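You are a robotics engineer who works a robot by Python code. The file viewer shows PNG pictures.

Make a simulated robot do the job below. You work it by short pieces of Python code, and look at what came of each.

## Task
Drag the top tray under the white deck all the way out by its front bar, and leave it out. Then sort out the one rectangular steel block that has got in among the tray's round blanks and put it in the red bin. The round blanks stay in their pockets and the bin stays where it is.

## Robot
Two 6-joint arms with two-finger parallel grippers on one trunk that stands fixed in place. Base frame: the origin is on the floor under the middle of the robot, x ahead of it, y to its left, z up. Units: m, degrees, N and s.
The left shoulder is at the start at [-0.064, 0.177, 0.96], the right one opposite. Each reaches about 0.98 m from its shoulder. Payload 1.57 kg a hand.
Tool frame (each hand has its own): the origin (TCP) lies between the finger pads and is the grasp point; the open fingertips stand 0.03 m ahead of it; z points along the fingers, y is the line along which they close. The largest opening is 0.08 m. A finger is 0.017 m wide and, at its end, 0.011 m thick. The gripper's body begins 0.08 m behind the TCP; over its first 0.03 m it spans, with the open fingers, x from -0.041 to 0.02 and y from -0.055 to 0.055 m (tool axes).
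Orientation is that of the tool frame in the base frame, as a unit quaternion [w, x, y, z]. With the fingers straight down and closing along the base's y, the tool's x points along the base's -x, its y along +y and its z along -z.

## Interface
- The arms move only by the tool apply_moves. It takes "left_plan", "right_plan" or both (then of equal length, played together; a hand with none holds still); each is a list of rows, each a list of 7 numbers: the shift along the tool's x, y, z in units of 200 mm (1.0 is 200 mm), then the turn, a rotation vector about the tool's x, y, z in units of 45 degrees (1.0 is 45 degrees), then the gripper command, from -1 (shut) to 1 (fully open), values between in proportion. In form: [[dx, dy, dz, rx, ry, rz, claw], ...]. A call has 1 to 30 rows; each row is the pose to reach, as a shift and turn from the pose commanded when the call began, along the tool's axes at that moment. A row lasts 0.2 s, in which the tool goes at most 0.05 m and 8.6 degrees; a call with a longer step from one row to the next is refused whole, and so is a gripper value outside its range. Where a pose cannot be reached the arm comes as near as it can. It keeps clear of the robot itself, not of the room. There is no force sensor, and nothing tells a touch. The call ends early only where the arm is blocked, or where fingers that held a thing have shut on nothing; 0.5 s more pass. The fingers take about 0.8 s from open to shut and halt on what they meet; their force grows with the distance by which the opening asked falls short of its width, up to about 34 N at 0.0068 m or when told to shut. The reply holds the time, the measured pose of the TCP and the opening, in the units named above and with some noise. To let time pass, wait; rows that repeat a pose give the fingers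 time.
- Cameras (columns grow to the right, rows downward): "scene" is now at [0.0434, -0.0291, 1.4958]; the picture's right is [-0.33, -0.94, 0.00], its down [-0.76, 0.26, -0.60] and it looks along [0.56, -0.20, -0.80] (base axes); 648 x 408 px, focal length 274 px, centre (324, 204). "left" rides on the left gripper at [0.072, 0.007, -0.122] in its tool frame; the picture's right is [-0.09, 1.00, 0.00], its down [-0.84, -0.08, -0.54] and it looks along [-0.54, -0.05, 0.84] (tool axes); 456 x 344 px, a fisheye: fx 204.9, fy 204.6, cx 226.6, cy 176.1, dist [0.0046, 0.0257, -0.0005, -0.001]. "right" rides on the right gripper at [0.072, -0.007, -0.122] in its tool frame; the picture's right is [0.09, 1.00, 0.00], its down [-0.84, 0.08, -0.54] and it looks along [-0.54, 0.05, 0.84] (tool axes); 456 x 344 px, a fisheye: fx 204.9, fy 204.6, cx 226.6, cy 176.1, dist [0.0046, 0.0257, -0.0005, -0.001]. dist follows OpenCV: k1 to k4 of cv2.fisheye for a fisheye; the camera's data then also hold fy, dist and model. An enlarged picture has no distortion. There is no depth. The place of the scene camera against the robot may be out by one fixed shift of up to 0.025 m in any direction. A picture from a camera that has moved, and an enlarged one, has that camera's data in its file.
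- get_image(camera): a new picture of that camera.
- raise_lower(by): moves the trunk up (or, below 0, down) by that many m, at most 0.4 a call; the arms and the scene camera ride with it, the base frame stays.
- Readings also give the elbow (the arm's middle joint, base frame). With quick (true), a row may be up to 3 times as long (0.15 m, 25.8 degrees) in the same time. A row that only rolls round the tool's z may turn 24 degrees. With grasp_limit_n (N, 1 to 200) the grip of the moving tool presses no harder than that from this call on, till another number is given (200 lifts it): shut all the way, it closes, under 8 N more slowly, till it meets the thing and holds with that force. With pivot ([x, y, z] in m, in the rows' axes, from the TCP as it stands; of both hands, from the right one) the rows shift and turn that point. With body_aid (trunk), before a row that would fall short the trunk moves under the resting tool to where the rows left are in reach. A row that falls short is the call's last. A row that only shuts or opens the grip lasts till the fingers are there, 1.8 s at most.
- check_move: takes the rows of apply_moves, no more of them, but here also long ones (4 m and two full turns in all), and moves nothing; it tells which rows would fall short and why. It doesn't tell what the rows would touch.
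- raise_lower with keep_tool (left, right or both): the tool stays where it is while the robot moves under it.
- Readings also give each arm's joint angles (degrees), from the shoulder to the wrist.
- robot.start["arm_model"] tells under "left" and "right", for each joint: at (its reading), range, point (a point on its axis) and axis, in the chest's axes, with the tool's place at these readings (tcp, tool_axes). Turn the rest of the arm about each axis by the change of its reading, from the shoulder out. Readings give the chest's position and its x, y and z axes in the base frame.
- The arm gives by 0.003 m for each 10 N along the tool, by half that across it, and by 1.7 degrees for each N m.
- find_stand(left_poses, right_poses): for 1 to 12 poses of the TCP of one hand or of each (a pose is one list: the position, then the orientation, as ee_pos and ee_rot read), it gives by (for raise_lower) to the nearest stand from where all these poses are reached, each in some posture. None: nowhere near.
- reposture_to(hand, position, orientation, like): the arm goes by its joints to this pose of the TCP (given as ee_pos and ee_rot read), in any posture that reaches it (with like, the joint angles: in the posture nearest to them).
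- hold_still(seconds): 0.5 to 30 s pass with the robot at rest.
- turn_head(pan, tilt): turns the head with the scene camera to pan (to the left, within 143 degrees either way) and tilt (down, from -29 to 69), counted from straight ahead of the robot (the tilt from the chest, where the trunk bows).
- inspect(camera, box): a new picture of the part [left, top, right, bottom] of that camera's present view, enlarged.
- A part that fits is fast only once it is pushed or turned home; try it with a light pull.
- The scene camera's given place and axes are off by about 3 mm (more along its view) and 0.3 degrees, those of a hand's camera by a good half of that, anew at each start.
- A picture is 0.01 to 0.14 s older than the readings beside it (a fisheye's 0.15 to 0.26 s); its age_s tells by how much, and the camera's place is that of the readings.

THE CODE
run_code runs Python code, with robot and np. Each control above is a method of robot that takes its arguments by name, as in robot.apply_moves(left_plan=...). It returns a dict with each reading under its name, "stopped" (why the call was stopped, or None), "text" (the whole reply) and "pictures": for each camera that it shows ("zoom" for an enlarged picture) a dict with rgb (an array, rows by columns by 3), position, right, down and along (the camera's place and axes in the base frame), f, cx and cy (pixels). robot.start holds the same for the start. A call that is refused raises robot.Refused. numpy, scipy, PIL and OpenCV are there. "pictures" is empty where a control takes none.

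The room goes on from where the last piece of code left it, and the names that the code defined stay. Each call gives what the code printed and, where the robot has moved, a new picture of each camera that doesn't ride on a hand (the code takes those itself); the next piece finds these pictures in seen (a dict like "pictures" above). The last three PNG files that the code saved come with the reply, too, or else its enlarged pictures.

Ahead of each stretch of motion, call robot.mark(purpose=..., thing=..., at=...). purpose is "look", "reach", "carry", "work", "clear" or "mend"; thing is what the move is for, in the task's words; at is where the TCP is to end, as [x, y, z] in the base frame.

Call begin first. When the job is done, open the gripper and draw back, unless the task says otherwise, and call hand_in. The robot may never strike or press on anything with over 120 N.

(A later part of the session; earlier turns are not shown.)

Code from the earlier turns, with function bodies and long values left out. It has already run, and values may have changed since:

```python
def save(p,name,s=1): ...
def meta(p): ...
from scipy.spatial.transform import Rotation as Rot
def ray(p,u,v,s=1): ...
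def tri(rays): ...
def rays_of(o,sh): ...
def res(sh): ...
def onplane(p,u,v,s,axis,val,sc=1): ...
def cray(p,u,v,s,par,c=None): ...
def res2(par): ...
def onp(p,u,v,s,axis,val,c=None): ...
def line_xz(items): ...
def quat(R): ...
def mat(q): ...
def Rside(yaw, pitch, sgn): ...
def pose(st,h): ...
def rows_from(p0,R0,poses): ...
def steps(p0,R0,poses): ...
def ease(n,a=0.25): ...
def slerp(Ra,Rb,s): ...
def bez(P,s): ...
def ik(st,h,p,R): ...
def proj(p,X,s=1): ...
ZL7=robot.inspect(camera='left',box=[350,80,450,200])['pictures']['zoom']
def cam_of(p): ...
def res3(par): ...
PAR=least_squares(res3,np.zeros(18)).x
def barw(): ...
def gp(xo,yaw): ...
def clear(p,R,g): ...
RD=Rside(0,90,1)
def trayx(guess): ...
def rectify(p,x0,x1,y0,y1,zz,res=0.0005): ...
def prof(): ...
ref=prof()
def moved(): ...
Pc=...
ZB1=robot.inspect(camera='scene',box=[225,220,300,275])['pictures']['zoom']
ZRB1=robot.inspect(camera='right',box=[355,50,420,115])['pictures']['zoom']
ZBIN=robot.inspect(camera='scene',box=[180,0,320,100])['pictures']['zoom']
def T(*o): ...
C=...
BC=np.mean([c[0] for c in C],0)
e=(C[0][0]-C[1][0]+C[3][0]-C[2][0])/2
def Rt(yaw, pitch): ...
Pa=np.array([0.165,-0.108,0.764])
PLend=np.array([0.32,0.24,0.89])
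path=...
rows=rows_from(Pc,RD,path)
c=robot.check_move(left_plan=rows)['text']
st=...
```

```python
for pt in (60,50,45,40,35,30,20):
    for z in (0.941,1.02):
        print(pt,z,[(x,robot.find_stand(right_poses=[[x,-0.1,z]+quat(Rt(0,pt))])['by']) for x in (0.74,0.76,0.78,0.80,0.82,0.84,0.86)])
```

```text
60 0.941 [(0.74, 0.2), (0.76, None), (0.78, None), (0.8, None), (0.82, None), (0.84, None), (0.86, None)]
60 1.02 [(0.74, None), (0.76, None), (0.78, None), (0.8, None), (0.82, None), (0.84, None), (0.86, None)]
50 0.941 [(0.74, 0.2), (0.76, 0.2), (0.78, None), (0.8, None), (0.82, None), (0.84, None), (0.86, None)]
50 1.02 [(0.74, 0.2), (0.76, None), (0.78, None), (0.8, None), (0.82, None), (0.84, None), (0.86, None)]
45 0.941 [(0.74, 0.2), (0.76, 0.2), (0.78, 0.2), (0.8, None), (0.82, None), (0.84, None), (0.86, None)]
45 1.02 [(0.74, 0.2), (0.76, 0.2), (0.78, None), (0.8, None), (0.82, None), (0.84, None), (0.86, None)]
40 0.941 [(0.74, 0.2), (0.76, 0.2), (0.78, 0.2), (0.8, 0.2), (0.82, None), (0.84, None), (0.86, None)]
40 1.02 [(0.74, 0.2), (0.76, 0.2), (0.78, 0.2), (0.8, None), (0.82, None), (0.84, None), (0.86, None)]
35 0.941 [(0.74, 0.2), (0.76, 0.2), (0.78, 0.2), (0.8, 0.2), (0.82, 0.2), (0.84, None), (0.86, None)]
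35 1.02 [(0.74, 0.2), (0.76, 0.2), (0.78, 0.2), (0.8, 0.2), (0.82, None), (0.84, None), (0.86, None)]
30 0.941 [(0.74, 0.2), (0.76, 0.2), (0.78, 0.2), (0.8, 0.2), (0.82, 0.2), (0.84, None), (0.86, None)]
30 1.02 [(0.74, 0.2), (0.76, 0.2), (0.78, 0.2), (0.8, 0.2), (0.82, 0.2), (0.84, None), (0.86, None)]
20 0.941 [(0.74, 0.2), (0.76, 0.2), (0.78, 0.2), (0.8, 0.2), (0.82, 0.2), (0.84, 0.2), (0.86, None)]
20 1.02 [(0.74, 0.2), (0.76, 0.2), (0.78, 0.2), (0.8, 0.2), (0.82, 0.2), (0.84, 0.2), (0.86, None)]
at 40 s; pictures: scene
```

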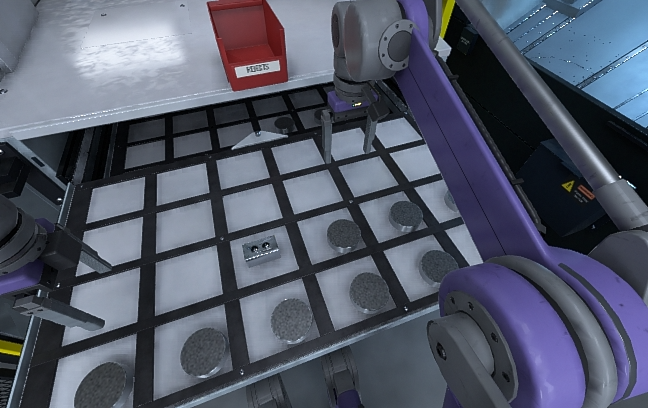

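```python
pR,RR=pose(st,'right')
def fake(z,pitch):
    Cm=Rot.from_euler('y',pitch,degrees=True).as_matrix()
    return {'chest axes':Cm.T,'chest position':np.array([-0.093,0,z])}
def equiv(f,p,R):
    C0=np.array(st['chest axes']).T;c0=np.array(st['chest position']);C1=np.array(f['chest axes']).T
    M=Rot.from_matrix(C0@C1.T).as_matrix()
    return c0+M@(np.array(p)-f['chest position']),M@R
for f in (fake(0.9645,9.4),fake(1.045,7.5)):
  for pt,z in((45,0.941),(45,1.02),(40,0.941)):
    xs=[0.78,0.80,0.81,0.82,0.83,0.84,0.85,0.86]
    print(f['chest position'][2],pt,z,[tuple(ik(f,'right',[x,-0.1,z],Rt(0,pt))[1:3].tolist()) for x in xs])
    print(robot.check_move(right_plan=rows_from(pR,RR,[equiv(f,[x,-0.1,z],Rt(0,pt))+(1,) for x in xs]))['text'])
```

```text
code13:26: RuntimeWarning: invalid value encountered in arccos
  ph=np.arctan2(r,w[2]);q2=ph-np.arccos((a*a+d*d-b*b)/(2*a*d));q4=ph+np.arccos((b*b+d*d-a*a)/(2*b*d))
0.9645 45 0.941 [(45.3, 88.9), (50.6, 84.0), (53.9, 80.9), (58.2, 76.6), (nan, nan), (nan, nan), (nan, nan), (nan, nan)]
right hand would fall short: row 6, 7, 8 (row 6: the arm is stretched; short by 0.01 m and 0.0 degrees; no clear posture reaches the last pose from here; with body_aid the robot looks for a place from which the rows are in reach)
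0.9645 45 1.02 [(44.8, 75.0), (53.8, 66.6), (nan, nan), (nan, nan), (nan, nan), (nan, nan), (nan, nan), (nan, nan)]
right hand would fall short: row 3, 4, 5, 6, 7, 8 (row 3: the arm is stretched; short by 0.004 m and 0.0 degrees; no clear posture reaches the last pose from here; with body_aid the robot looks for a place from which the rows are in reach)
0.9645 40 0.941 [(43.0, 93.5), (47.5, 89.5), (50.1, 87.1), (53.1, 84.2), (56.7, 80.7), (61.8, 75.6), (nan, nan), (nan, nan)]
right hand would fall short: row 7, 8 (row 7: the arm is stretched; short by 0.003 m and 0.0 degrees; no clear posture reaches the last pose from here; with body_aid the robot looks for a place from which the rows are in reach)
1.045 45 0.941 [(51.8, 102.3), (56.1, 98.0), (58.7, 95.4), (61.6, 92.4), (65.2, 88.7), (70.6, 83.0), (nan, nan), (nan, nan)]
right hand would fall short: row 7, 8 (row 7: the arm is stretched; short by 0.005 m and 0.0 degrees; no clear posture reaches the last pose from here; with body_aid the robot looks for a place from which the rows are in reach)
1.045 45 1.02 [(47.3, 91.8), (52.4, 87.0), (55.6, 84.0), (59.6, 80.0), (67.1, 72.3), (nan, nan), (nan, nan), (nan, nan)]
right hand would fall short: row 6, 7, 8 (row 6: the arm is stretched; short by 0.008 m and 0.0 degrees; no clear posture reaches the last pose from here; with body_aid the robot looks for a place from which the rows are in reach)
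1.045 40 0.941 [(50.4, 106.5), (54.3, 102.6), (56.4, 100.3), (58.8, 97.9), (61.6, 95.1), (64.8, 91.7), (69.1, 87.1), (nan, nan)]
every row is in reach
at 40 s; pictures: scene
```

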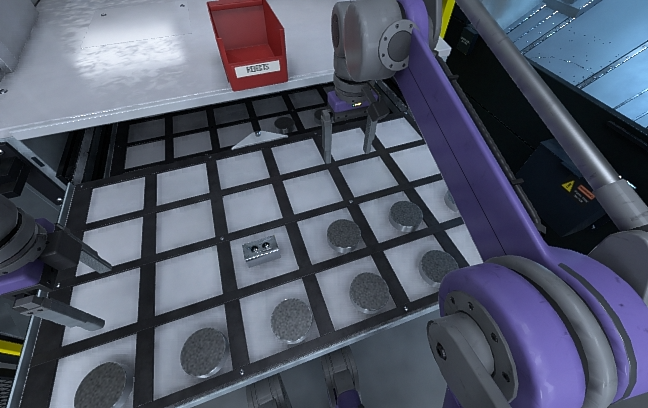

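```python
RB=Rt(90,45);PB=np.array([0.377,-0.007,0.770]);PBpre=PB-0.06*RB[:,2]
pR=np.array([0.4774,-0.2268,0.8922]);RR=Rt(0,90)
path=[(bez([pR,[0.41,-0.15,0.885],PBpre-0.04*RB[:,2],PBpre],s),slerp(RR,RB,s),1-0.3*s) for s in ease(15,0.2)]
print(steps(pR,RR,path))
for p,R,g in path[::3]+[path[-1]]: print(p,ik(st,'right',p,R),p+R@[0.072,-0.007,-0.122])
c=robot.check_move(right_plan=rows_from(pR,RR,path+[(PB,RB,0.7)]))['text'];print(c)
if c.startswith('every'):
    robot.mark(purpose='reach',thing='rectangular steel block',at=[float(x) for x in PB])
    st=robot.apply_moves(right_plan=rows_from(pR,RR,path));print(st['text'])
    ZR5=robot.inspect(camera='right',box=[150,80,310,240])['pictures']['zoom'];ZR5['c']=2;save(ZR5,'r.png',2)
    ZB3=robot.inspect(camera='scene',box=[215,205,335,295])['pictures']['zoom'];ZB3['c']=0;save(ZB3,'z1.png',2)
    ZL11=robot.inspect(camera='left',box=[180,150,320,260])['pictures']['zoom'];ZL11['c']=1;save(ZL11,'l.png',2)
```

```text
(np.float64(0.023665918299135395), np.float64(8.20175484317913))
[ 0.4746 -0.2236  0.8919] [ 6.3  8.8 64.8  2.1 75.9 -7.8] [ 0.4017 -0.2331  1.0132]
[ 0.4397 -0.1797  0.8834] [  5.1  -2.   70.5  10.6  71.2 -25.6] [ 0.361  -0.2252  0.9922]
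[ 0.4063 -0.1278  0.864 ] [  4.3 -10.1  77.5  23.4  69.4 -50.5] [ 0.3375 -0.2163  0.951 ]
[ 0.3855 -0.0844  0.8399] [  4.2 -11.8  85.6  35.7  73.2 -75.7] [ 0.3444 -0.2052  0.902 ]
[ 0.3773 -0.0545  0.8173] [  4.2  -7.7  93.7  44.7  81.  -97.9] [ 0.3743 -0.1906  0.8572]
[ 0.377  -0.0494  0.8124] [   4.2   -6.1   95.4   46.3   83.3 -102.8] [ 0.384  -0.1866  0.8478]
every row is in reach
clock: 43.9
left_ee_pos: [0.3215, 0.2394, 0.89]
left_ee_rot: [-0.002, 0.708, 0.706, -0.001]
left_width: 0.08
left_joint angles: [12.2, -17.3, 0.0, 70.3, 2.9, 76.8, -102.6]
left_elbow: [-0.0806, 0.1536, 1.1027]
right_ee_pos: [0.3781, -0.0499, 0.8129]
right_ee_rot: [-0.27, 0.655, -0.651, -0.273]
right_width: 0.067
right_joint angles: [4.4, -5.9, 0.0, 95.6, 46.4, 83.7, -103.2]
right_elbow: [-0.0154, -0.1727, 1.0996]
right joints allow a turn about the tool's z of: [270.0, -70.0]
trunk travel left (down, up): [-0.045, 0.283]
chest position: [-0.0935, -0.0007, 0.7628]
chest axes: [[0.9711, 0.0, -0.2386], [0.0, 1.0, 0.0], [0.2386, 0.0, 0.9711]]
head pan, tilt: [-19.2, 53.4]
at 44 s; pictures: scene, r.png, z1.png, l.png
```

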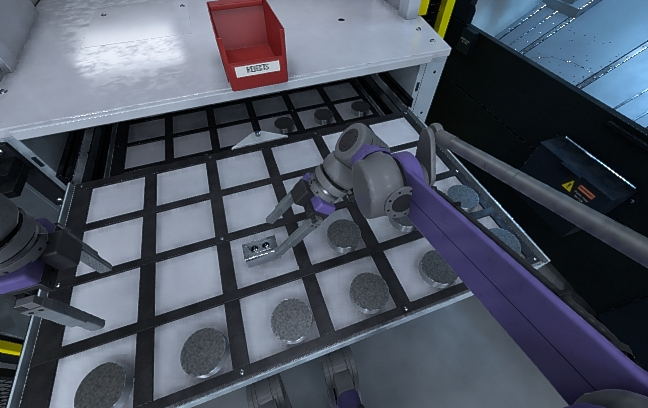

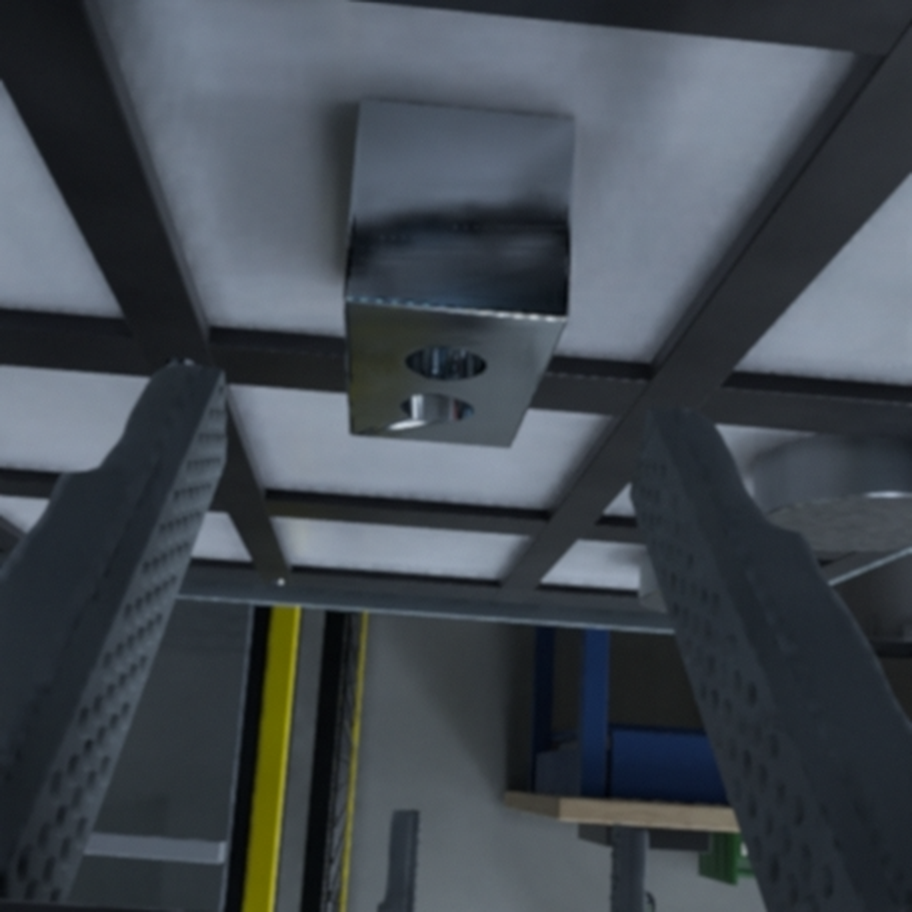

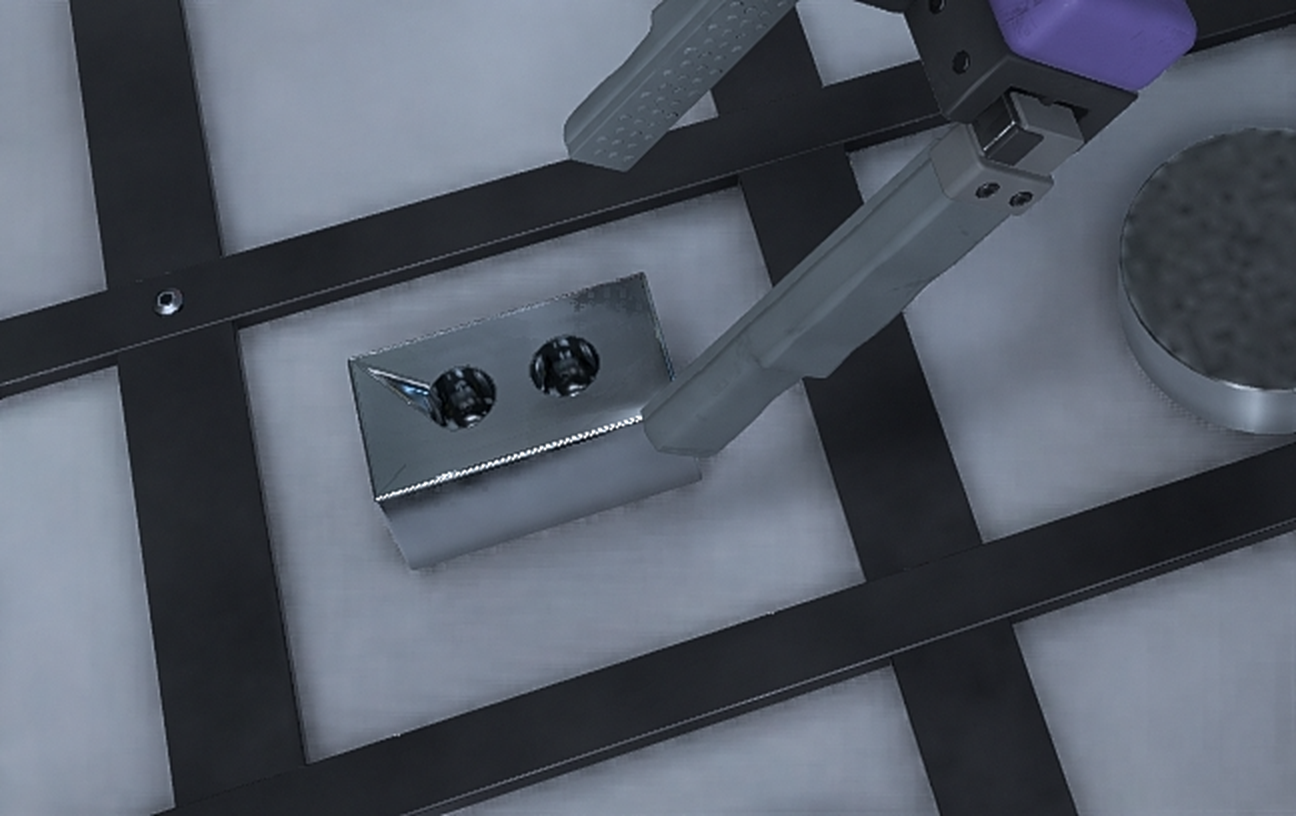

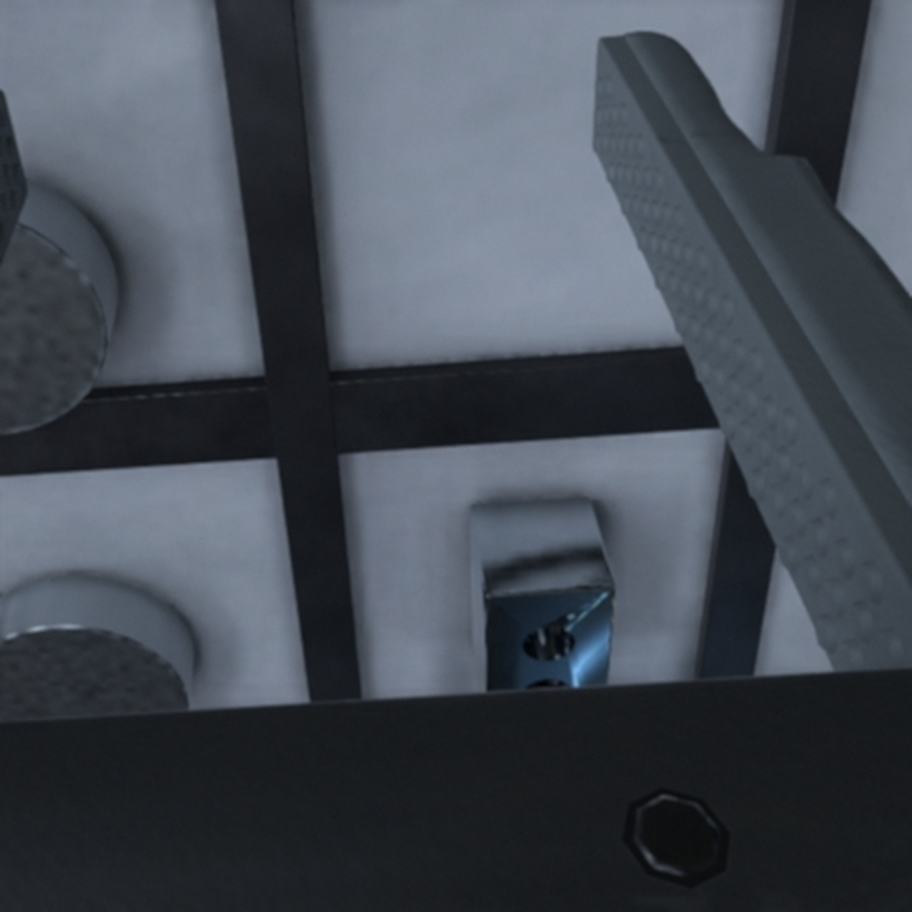

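```python
print(T((ZB3,376,499,2),(ZR5,511,446,2),(ZL11,485,596,2)),T((ZB3,348,358,2),(ZR5,350,434,2),(ZL11,614,587,2)),T((ZB3,643,272,2),(ZR5,345,298,2)))
print('bottom',T((ZB3,702,479,2),(ZR5,574,117,2)),T((ZB3,413,570,2),(ZL11,471,506,2)))
print('right cam only',onp(ZR5,345,298,2,2,0.769),onp(ZR5,567,318,2,2,0.769),onp(ZR5,511,446,2,2,0.769),onp(ZR5,350,434,2,2,0.769))
```

```text
(array([0.3559, 0.0366, 0.7716]), np.float64(0.0007)) (array([0.3929, 0.0369, 0.7718]), np.float64(0.0006)) (array([ 0.3933, -0.032 ,  0.7718]), np.float64(0.0001))
bottom (array([ 0.357 , -0.0319,  0.7343]), np.float64(0.0005)) (array([0.3557, 0.0366, 0.7351]), np.float64(0.0002))
right cam only [ 0.3937 -0.026   0.769 ] [ 0.3561 -0.0265  0.769 ] [0.3552 0.0444 0.769 ] [0.3933 0.046  0.769 ]
at 44 s; pictures: none, as the robot has not moved
```

```python
PB=np.array([0.3745,-0.0075,0.7705])
path=[(PBpre+(PB-PBpre)*s,RB,0.7-0.25*s) for s in ease(5,0.3)]+[(PB,RB,-1.0)]
st=robot.apply_moves(right_plan=rows_from(PBpre,RB,path));print(st['right_ee_pos'],st['right_width'],st['stopped'])
ZR6=robot.inspect(camera='right',box=[150,80,310,240])['pictures']['zoom'];ZR6['c']=2;save(ZR6,'r0.png',2)
if not st['stopped'] and 0.033<st['right_width']<0.041:
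    robot.mark(purpose='carry',thing='rectangular steel block',at=[0.822,-0.10,0.94])
    PB2=PB+[0,0,0.025]
    st=robot.apply_moves(right_plan=rows_from(PB,RB,[(PB+(PB2-PB)*s,RB,-1.0) for s in ease(3,0.3)]));print(st['text'])
    ZR7=robot.inspect(camera='right',box=[150,80,310,240])['pictures']['zoom'];ZR7['c']=2;save(ZR7,'r.png',2)
    ZB3=robot.inspect(camera='scene',box=[215,195,335,285])['pictures']['zoom'];ZB3['c']=0;save(ZB3,'z1.png',2)
```

```text
[0.3747, -0.0075, 0.7701] 0.0381 None
clock: 47.1
left_ee_pos: [0.3218, 0.2395, 0.89]
left_ee_rot: [-0.002, 0.708, 0.706, -0.001]
left_width: 0.08
left_joint angles: [12.2, -17.3, 0.0, 70.2, 2.9, 76.8, -102.6]
left_elbow: [-0.0806, 0.1536, 1.1027]
right_ee_pos: [0.3759, -0.0083, 0.7953]
right_ee_rot: [0.271, -0.652, 0.655, 0.271]
right_width: 0.0381
right_joint angles: [-1.9, -5.7, 0.0, 98.8, 45.7, 78.8, -98.3]
right_elbow: [-0.0146, -0.1786, 1.0929]
right joints allow a turn about the tool's z of: [270.0, -70.0]
trunk travel left (down, up): [-0.045, 0.283]
chest position: [-0.0933, -0.0007, 0.7628]
chest axes: [[0.9711, 0.0, -0.2388], [0.0, 1.0, 0.0], [0.2388, 0.0, 0.9711]]
head pan, tilt: [-19.2, 53.4]
at 47 s; pictures: scene, r0.png, r.png, z1.png
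```

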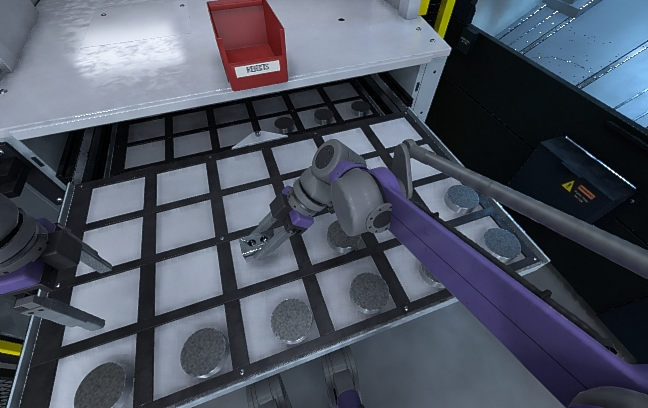

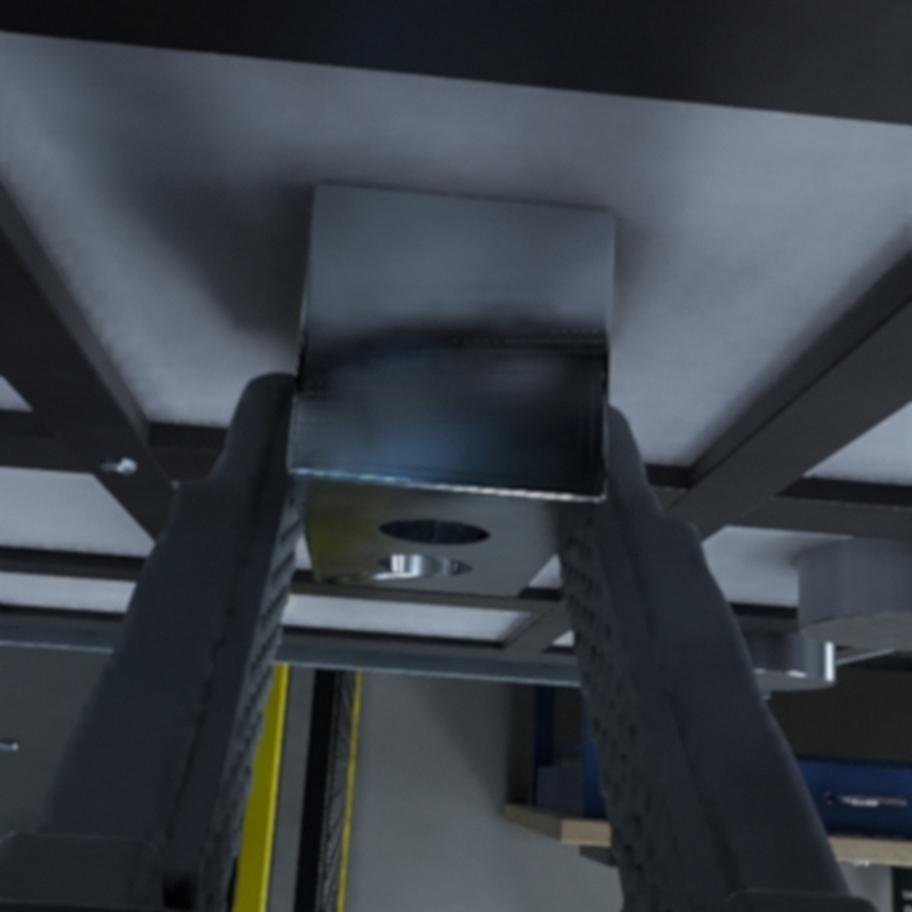

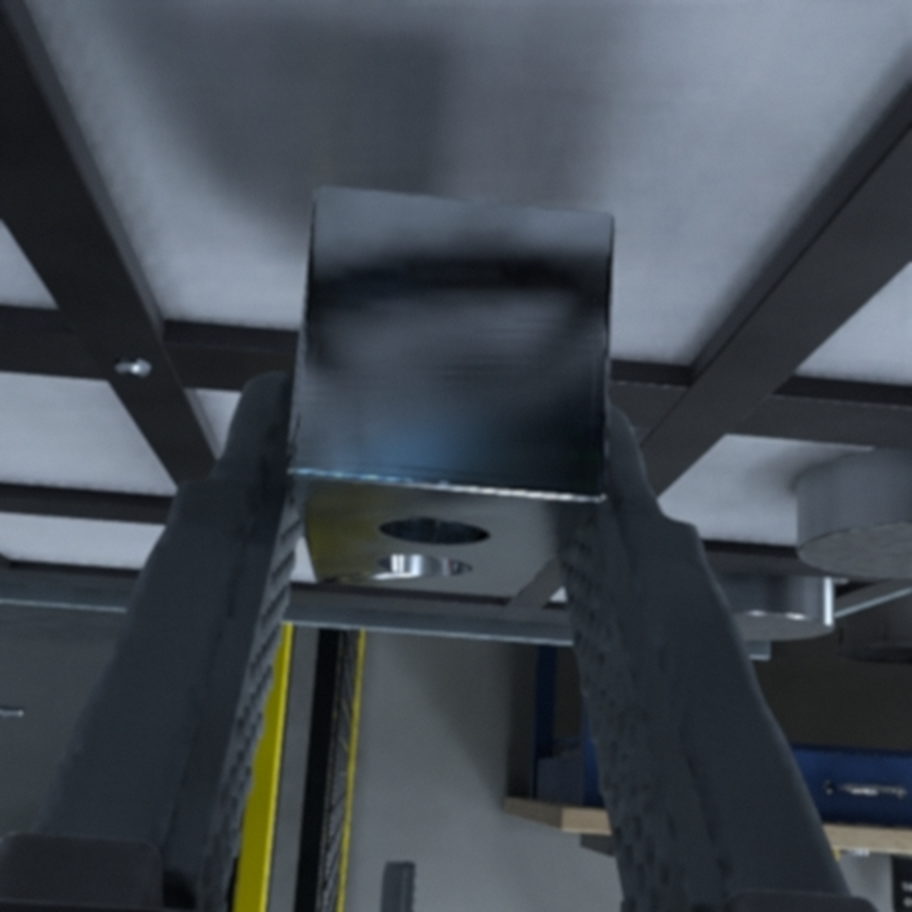

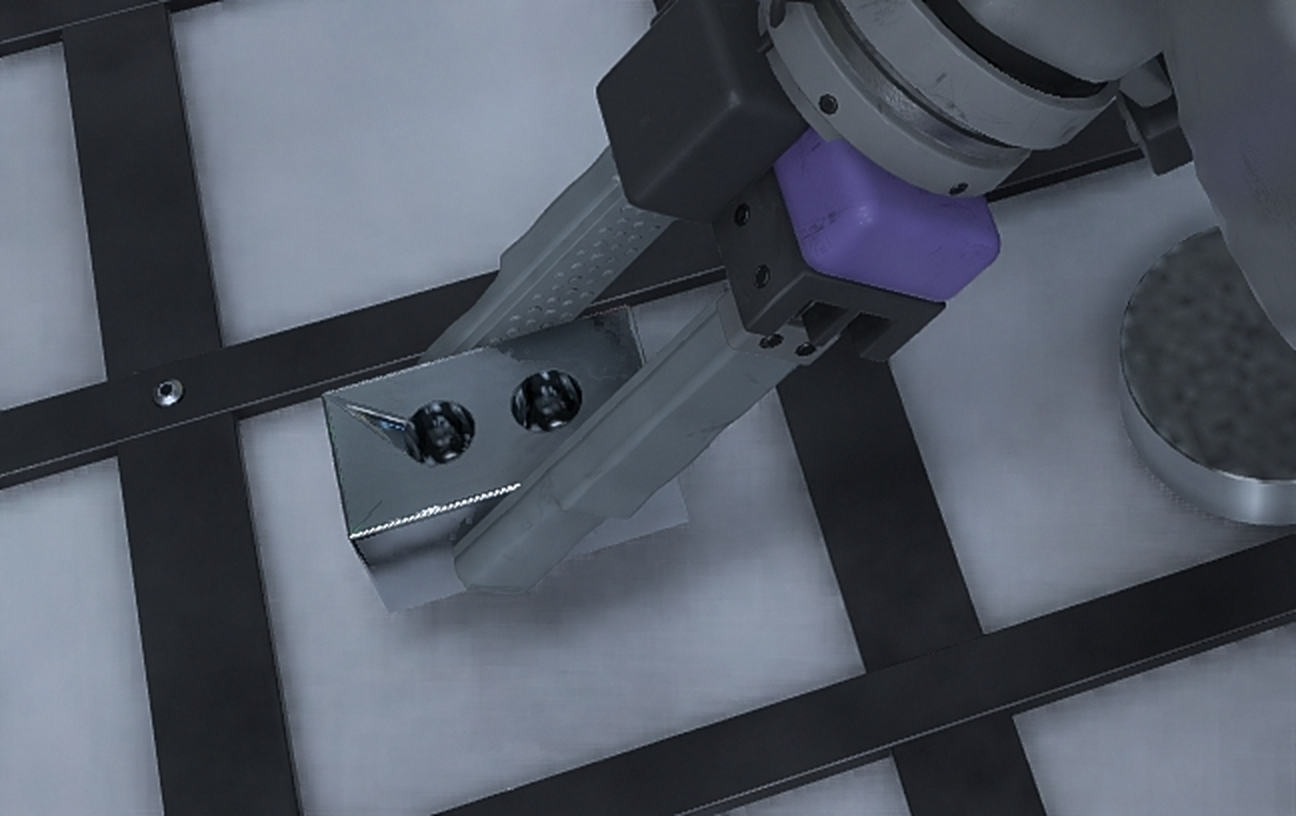

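```python
st=robot.raise_lower(by=0.27);print(st['text'])
ZBIN2=robot.inspect(camera='scene',box=[200,55,330,165])['pictures']['zoom'];ZBIN2['c']=0;save(ZBIN2,'z3.png',2)
ZR7=robot.inspect(camera='right',box=[150,80,310,240])['pictures']['zoom'];ZR7['c']=2;save(ZR7,'r.png',1)
```

```text
clock: 50.9
left_ee_pos: [0.3186, 0.2396, 1.1603]
left_ee_rot: [0.001, 0.708, 0.706, -0.001]
left_width: 0.08
left_joint angles: [11.4, -15.1, 0.0, 82.2, 1.2, 84.9, -101.5]
left_elbow: [-0.0877, 0.1579, 1.3722]
right_ee_pos: [0.3724, -0.0075, 1.0652]
right_ee_rot: [-0.27, 0.654, -0.653, -0.27]
right_width: 0.0381
right_joint angles: [-2.0, -1.0, 0.0, 112.7, 44.9, 85.0, -92.5]
right_elbow: [-0.0027, -0.1762, 1.3811]
trunk travel left (down, up): [-0.315, 0.013]
chest position: [-0.0619, 0.0001, 1.0376]
chest axes: [[0.9959, 0.0, -0.0908], [0.0, 1.0, 0.0], [0.0908, 0.0, 0.9959]]
head pan, tilt: [-19.2, 53.4]
at 51 s; pictures: scene, z3.png, r.png
```

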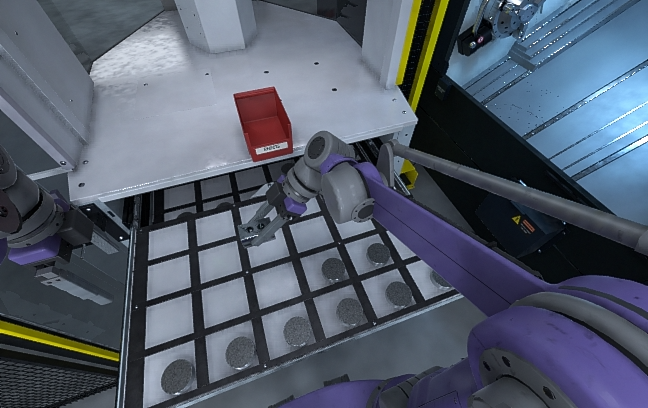

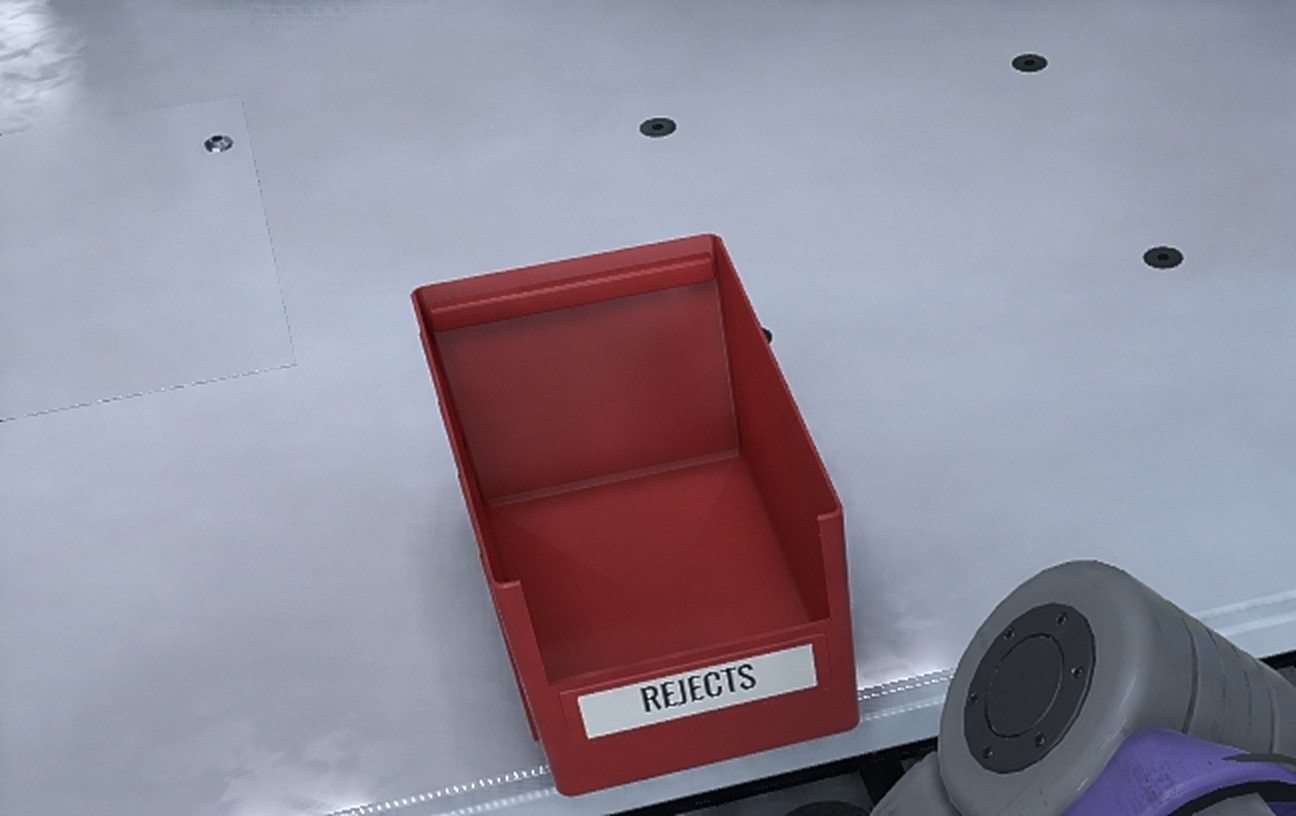

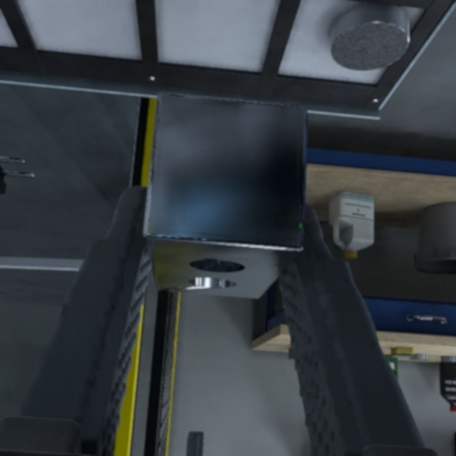

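```python
print('bin floor',T((ZBIN,795,356,2),(ZBIN2,739,456,2)),'deck',T((ZBIN,169,264,2),(ZBIN2,296,365,2)),'lip',T((ZBIN,472,518,2),(ZBIN2,548,685,2)),T((ZBIN,913,449,2),(ZBIN2,829,619,2)))
RP=Rt(0,45);pR=np.array(st['right_ee_pos']);PA=np.array([0.785,-0.1005,1.022])
B=[pR,[0.48,-0.08,1.065],[0.64,-0.1005,1.06],PA]
path=[(bez(B,s),slerp(RB,RP,q),-1.0) for s,q in zip(ease(20,0.25),np.r_[ease(15,0.2),np.ones(5)])]
print(steps(pR,RB,path))
for p,R,g in path[1::2]: print(p,ik(st,'right',p,R),p+R@[0.072,-0.007,-0.122])
c=robot.check_move(right_plan=rows_from(pR,RB,path+[([0.82,-0.1005,0.99],RP,-1),([0.838,-0.1005,0.938],RP,-1)]))['text'];print(c)
if c.startswith('every'):
    robot.mark(purpose='carry',thing='rectangular steel block',at=[0.835,-0.1005,0.94])
    st=robot.apply_moves(right_plan=rows_from(pR,RB,path));print(st['text'])
    ZR8=robot.inspect(camera='right',box=[90,30,370,280])['pictures']['zoom'];ZR8['c']=2;save(ZR8,'r.png',2)
    ZBIN3=robot.inspect(camera='scene',box=[200,65,330,175])['pictures']['zoom'];ZBIN3['c']=0;save(ZBIN3,'z3.png',2)
```

```text
bin floor (array([ 0.9713, -0.167 ,  0.9022]), np.float64(0.0002)) deck (array([1.1431, 0.0471, 0.8981]), np.float64(0.0002)) lip (array([ 0.7446, -0.0372,  0.9686]), np.float64(0.0)) (array([ 0.7501, -0.1636,  0.9653]), np.float64(0.0002))
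(np.float64(0.03016566803123903), np.float64(7.500000000000013))
[ 0.3811 -0.0132  1.0652] [ -1.3  -1.9 112.6  45.1  81.9 -89.3] [ 0.3761 -0.1505  1.1005]
[ 0.4085 -0.029   1.0649] [ -0.   -3.3 112.7  44.4  73.1 -80.2] [ 0.3711 -0.1611  1.1003]
[ 0.4554 -0.0502  1.0639] [  0.4  -1.6 112.8  41.5  63.2 -68.8] [ 0.385  -0.1681  1.0993]
[ 0.5086 -0.0678  1.0617] [ -0.9   2.3 112.8  34.9  53.1 -53.8] [ 0.4101 -0.1635  1.097 ]
[ 0.5647 -0.0812  1.0578] [ -3.5   7.9 112.4  22.7  44.5 -33.4] [ 0.4447 -0.1481  1.0931]
[ 0.6228 -0.0907  1.0519] [ -6.5  15.5 110.9   4.6  40.   -7.3] [ 0.4896 -0.1243  1.0872]
[ 0.6819 -0.0968  1.0436] [ -8.   25.  107.8  -8.2  40.3  10.5] [ 0.5449 -0.1067  1.0789]
[ 0.7382 -0.0998  1.0331] [ -7.3  34.6 103.4  -8.7  40.3  11.3] [ 0.601  -0.1068  1.0684]
[ 0.7734 -0.1005  1.025 ] [-6.8 41.3 99.8 -8.1 40.3 10.6] [ 0.6362 -0.1075  1.0603]
[ 0.785  -0.1005  1.022 ] [-6.7 43.7 98.4 -8.  40.3 10.4] [ 0.6478 -0.1075  1.0574]
every row is in reach
clock: 55.8
left_ee_pos: [0.3214, 0.2389, 1.1614]
left_ee_rot: [0.001, 0.708, 0.706, -0.002]
left_width: 0.08
left_joint angles: [11.3, -15.1, 0.0, 82.0, 1.2, 84.9, -101.4]
left_elbow: [-0.0877, 0.1579, 1.3722]
right_ee_pos: [0.7878, -0.1012, 1.0223]
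right_ee_rot: [0.382, 0.001, 0.924, -0.001]
right_width: 0.0381
right_joint angles: [-6.7, 43.6, 0.0, 98.4, -7.9, 40.2, 10.3]
right_elbow: [0.2278, -0.1518, 1.2581]
right joints allow a turn about the tool's z of: [160.0, -180.0]
trunk travel left (down, up): [-0.315, 0.013]
chest position: [-0.0581, 0.0001, 1.0373]
chest axes: [[0.9957, 0.0, -0.0924], [0.0, 1.0, 0.0001], [0.0924, -0.0001, 0.9957]]
head pan, tilt: [-19.2, 53.4]
at 56 s; pictures: scene, r.png, z3.png
```

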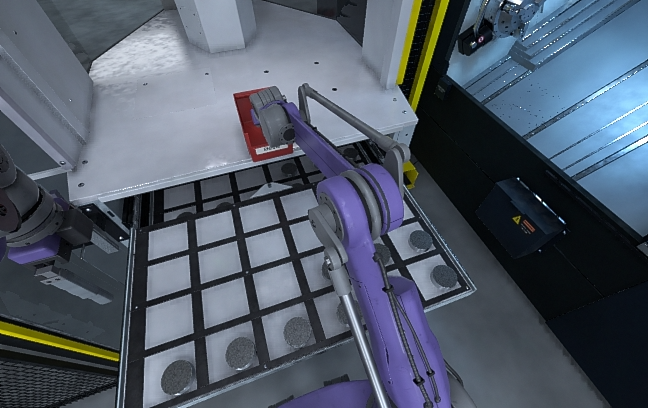

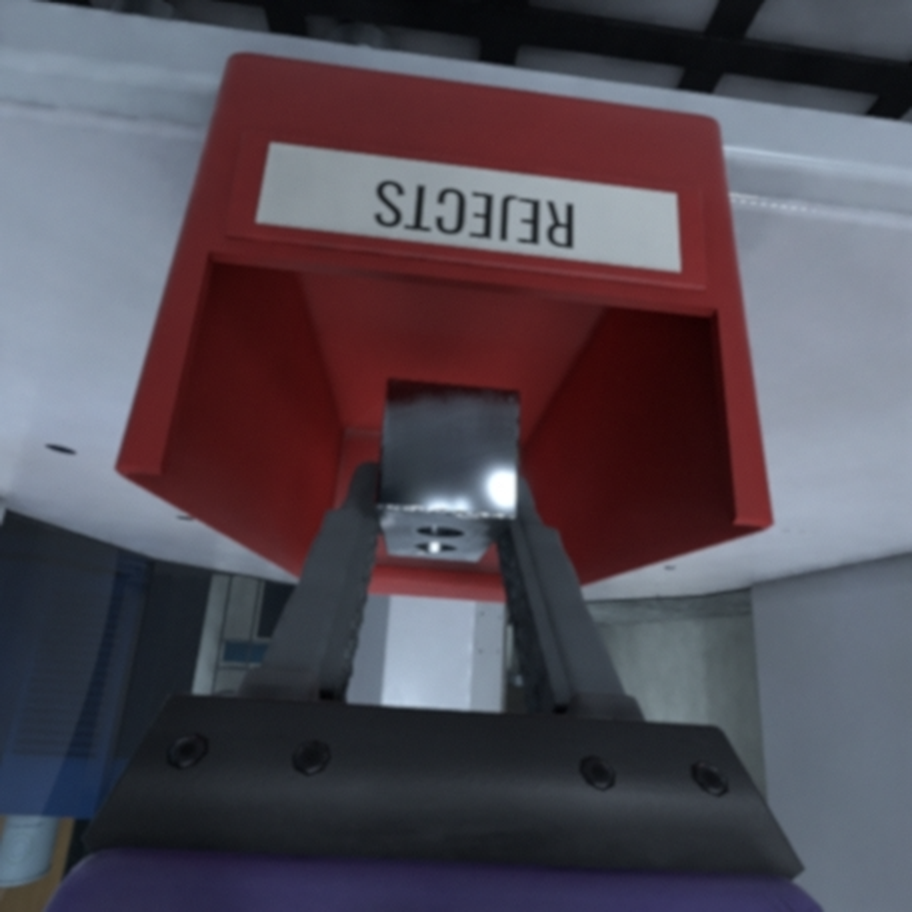

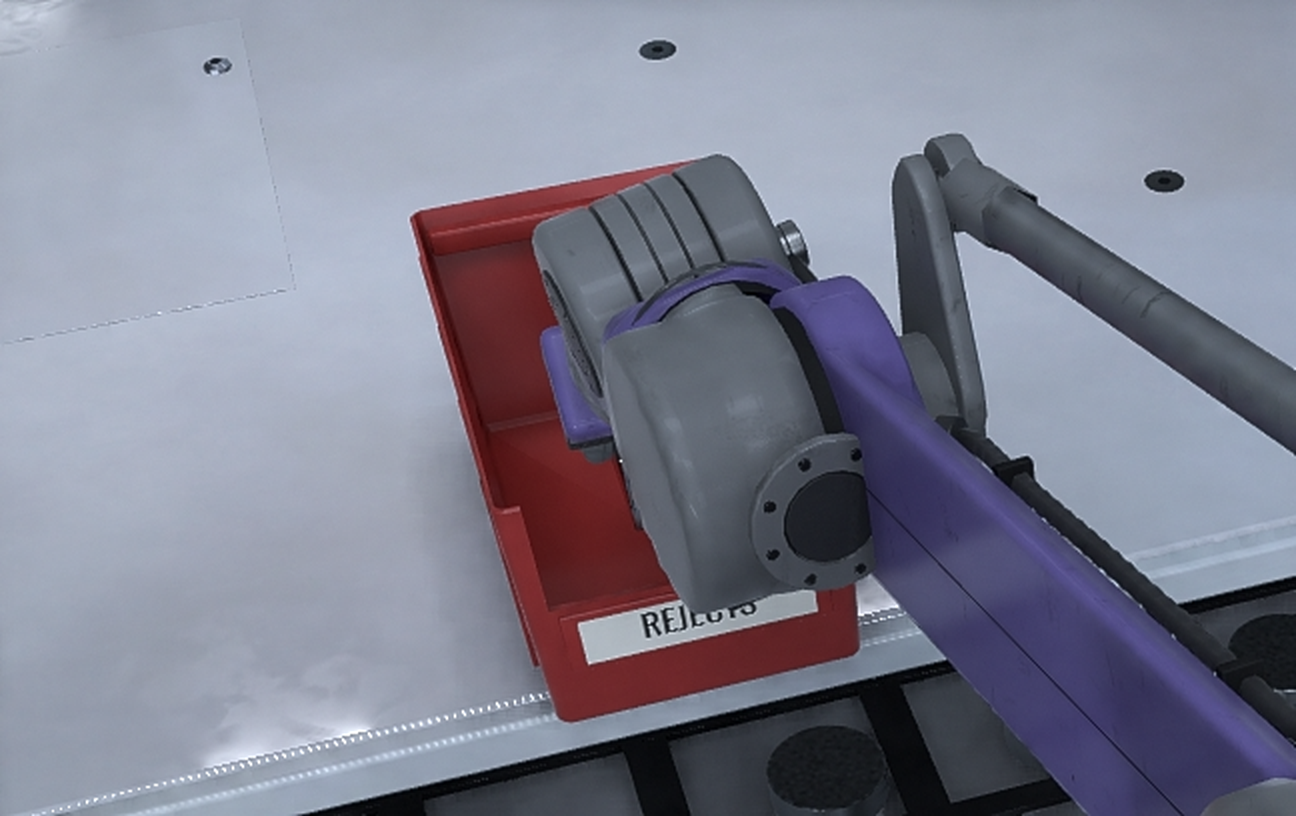

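```python
a=T((ZR8,716,313,2),(ZL7,610,613,2));b=T((ZR8,211,255,2),(ZL7,541,858,2));print(a,b)
print('floor',T((ZR8,345,428,2),(ZBIN2,739,456,2)))
PP=np.array([0.826,-0.1005,0.9385])
path=[(bez([PA,[0.815,-0.1005,1.0],[0.826,-0.1005,0.975],PP],s),RP,-1.0) for s in ease(9,0.4)]
if abs((a[0][1]+b[0][1])/2+0.1005)<0.006 and a[0][2]<0.975:
    st=robot.apply_moves(right_plan=rows_from(PA,RP,path));print(st['text'])
    ZR9=robot.inspect(camera='right',box=[90,30,370,280])['pictures']['zoom'];ZR9['c']=2;save(ZR9,'r.png',2)
    ZBIN3=robot.inspect(camera='scene',box=[200,65,330,175])['pictures']['zoom'];ZBIN3['c']=0;save(ZBIN3,'z3.png',2)
```

```text
(array([ 0.7454, -0.0376,  0.9691]), np.float64(0.0016)) (array([ 0.7448, -0.1605,  0.9687]), np.float64(0.0004))
floor (array([ 0.9695, -0.166 ,  0.9037]), np.float64(0.0006))
clock: 58.0
left_ee_pos: [0.322, 0.2405, 1.1608]
left_ee_rot: [0.001, 0.708, 0.706, -0.002]
left_width: 0.08
left_joint angles: [11.3, -15.1, 0.0, 82.1, 1.2, 84.9, -101.4]
left_elbow: [-0.0877, 0.1579, 1.3722]
right_ee_pos: [0.8282, -0.1005, 0.9416]
right_ee_rot: [0.385, -0.001, 0.923, 0.001]
right_width: 0.0381
right_joint angles: [-6.2, 56.6, 0.0, 101.8, -7.4, 39.9, 9.6]
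right_elbow: [0.2728, -0.1443, 1.1992]
right joints allow a turn about the tool's z of: [160.0, -180.0]
trunk travel left (down, up): [-0.315, 0.013]
chest position: [-0.0585, 0.0003, 1.0375]
chest axes: [[0.9958, 0.0, -0.0915], [0.0, 1.0, -0.0001], [0.0915, 0.0001, 0.9958]]
head pan, tilt: [-19.2, 53.4]
at 58 s; pictures: scene, r.png, z3.png
```

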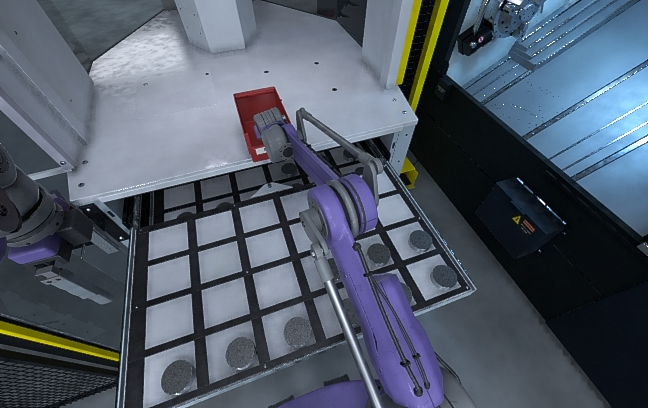

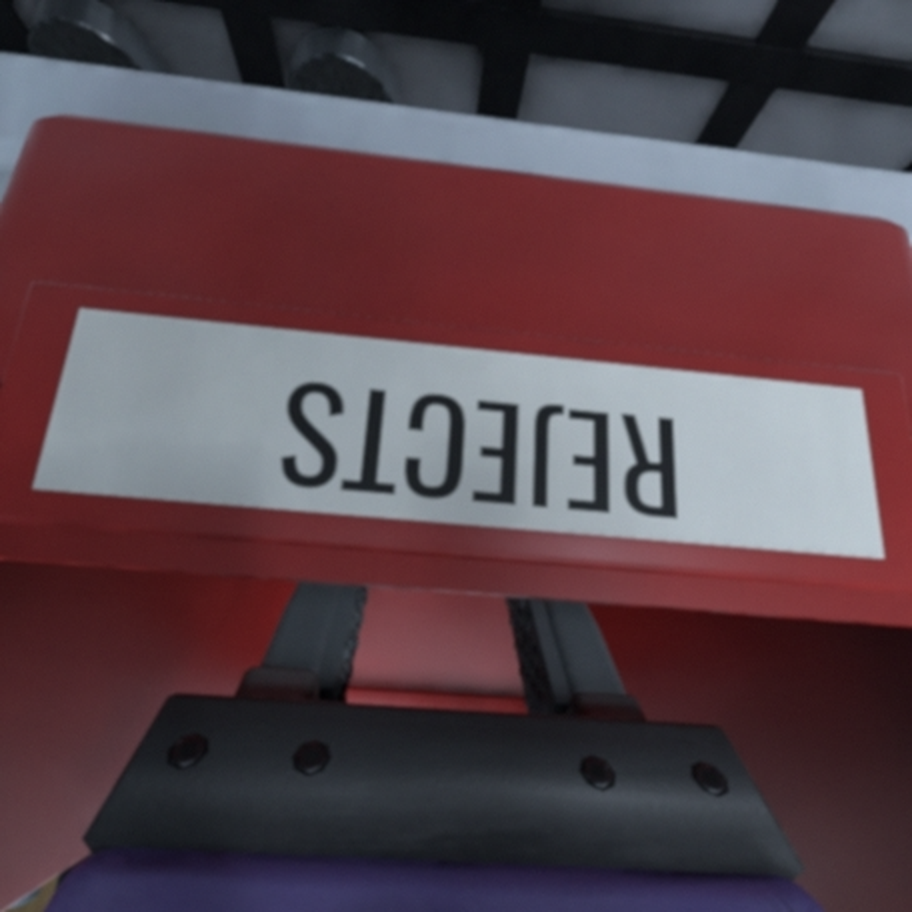

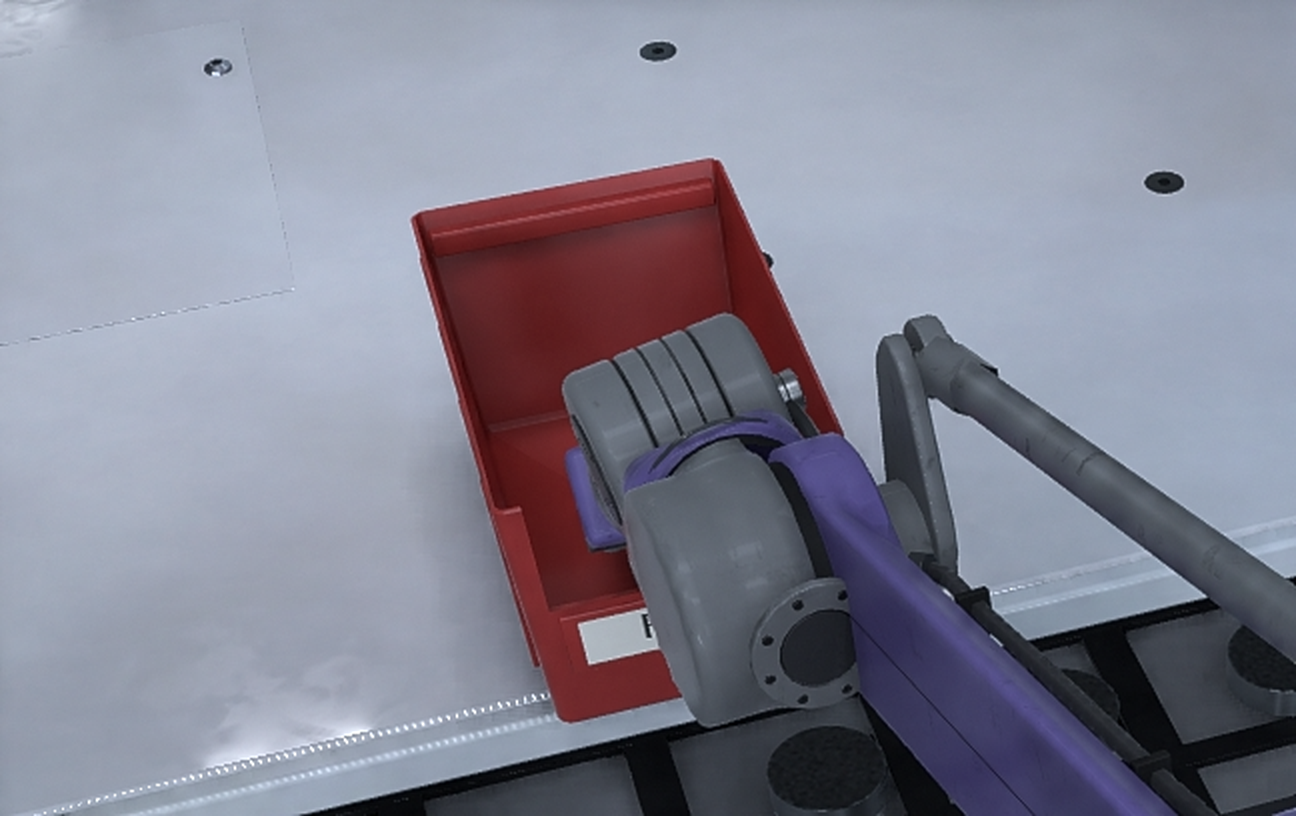

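```python
PE=np.array([0.63,-0.20,1.12])
B=[PP,[0.775,-0.1005,1.02],[0.73,-0.085,1.11],PE]
path=[(PP,RP,0.5)]+[(bez(B,s),RP,0.5+0.5*float(np.clip((s-0.5)/0.35,0,1))) for s in ease(12,0.25)]
print(steps(PP,RP,path))
for p,R,g in path: print(p,round(g,2))
rows=rows_from(PP,RP,path);c=robot.check_move(right_plan=rows)['text'];print(c)
if c.startswith('every'):
    robot.mark(purpose='clear',thing='rectangular steel block',at=[float(x) for x in PE])
    st=robot.apply_moves(right_plan=rows);print(st['text'])
    ZR9=robot.inspect(camera='right',box=[150,10,400,230])['pictures']['zoom'];ZR9['c']=2;save(ZR9,'r.png',2)
    ZBIN4=robot.inspect(camera='scene',box=[200,55,330,165])['pictures']['zoom'];ZBIN4['c']=0;save(ZBIN4,'z3.png',2)
    ZT=robot.inspect(camera='scene',box=[110,150,490,408])['pictures']['zoom'];ZT['c']=0;save(ZT,'z2.png',2)
    g=rectify(ZT,0.42,0.90,0.29,0.35,0.737).astype(float).mean((1,2));t=ref[200:600]
    print('tray beyond 0.475:',(np.argmax([np.corrcoef(t,g[200+k:600+k])[0,1] for k in range(150,350)])+150)*0.0005)
```

```text
(np.float64(0.03653571865343992), np.float64(0.0))
[ 0.826  -0.1005  0.9385] 0.5
[ 0.8232 -0.1005  0.943 ] 0.5
[ 0.8147 -0.1003  0.9567] 0.5
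[ 0.8007 -0.0999  0.9795] 0.5
[ 0.7836 -0.1     1.0065] 0.5
[ 0.7656 -0.1021  1.0322] 0.5
[ 0.7464 -0.1071  1.0561] 0.5
[ 0.7253 -0.1165  1.0772] 0.66
[ 0.7019 -0.1312  1.095 ] 0.82
[ 0.6757 -0.1527  1.1087] 0.98
[ 0.6513 -0.1765  1.1165] 1.0
[ 0.6355 -0.1937  1.1194] 1.0
[ 0.63 -0.2   1.12] 1.0
every row is in reach
clock: 61.8
left_ee_pos: [0.322, 0.2405, 1.1607]
left_ee_rot: [0.001, 0.708, 0.706, -0.002]
left_width: 0.08
left_joint angles: [11.3, -15.1, 0.0, 82.1, 1.2, 84.9, -101.5]
left_elbow: [-0.0877, 0.1579, 1.3722]
right_ee_pos: [0.6327, -0.2006, 1.1197]
right_ee_rot: [0.382, -0.001, 0.924, 0.003]
right_width: 0.0787
right_joint angles: [2.9, 12.0, 0.0, 99.1, 3.8, 40.0, -4.7]
right_elbow: [0.0687, -0.1801, 1.3646]
right joints allow a turn about the tool's z of: [170.0, -160.0]
trunk travel left (down, up): [-0.315, 0.013]
chest position: [-0.06, -0.0011, 1.039]
chest axes: [[0.9958, 0.0, -0.0918], [0.0, 1.0, 0.0], [0.0918, 0.0, 0.9958]]
head pan, tilt: [-19.2, 53.4]
tray beyond 0.475: 0.10400000000000001
at 62 s; pictures: scene, r.png, z3.png, z2.png
```

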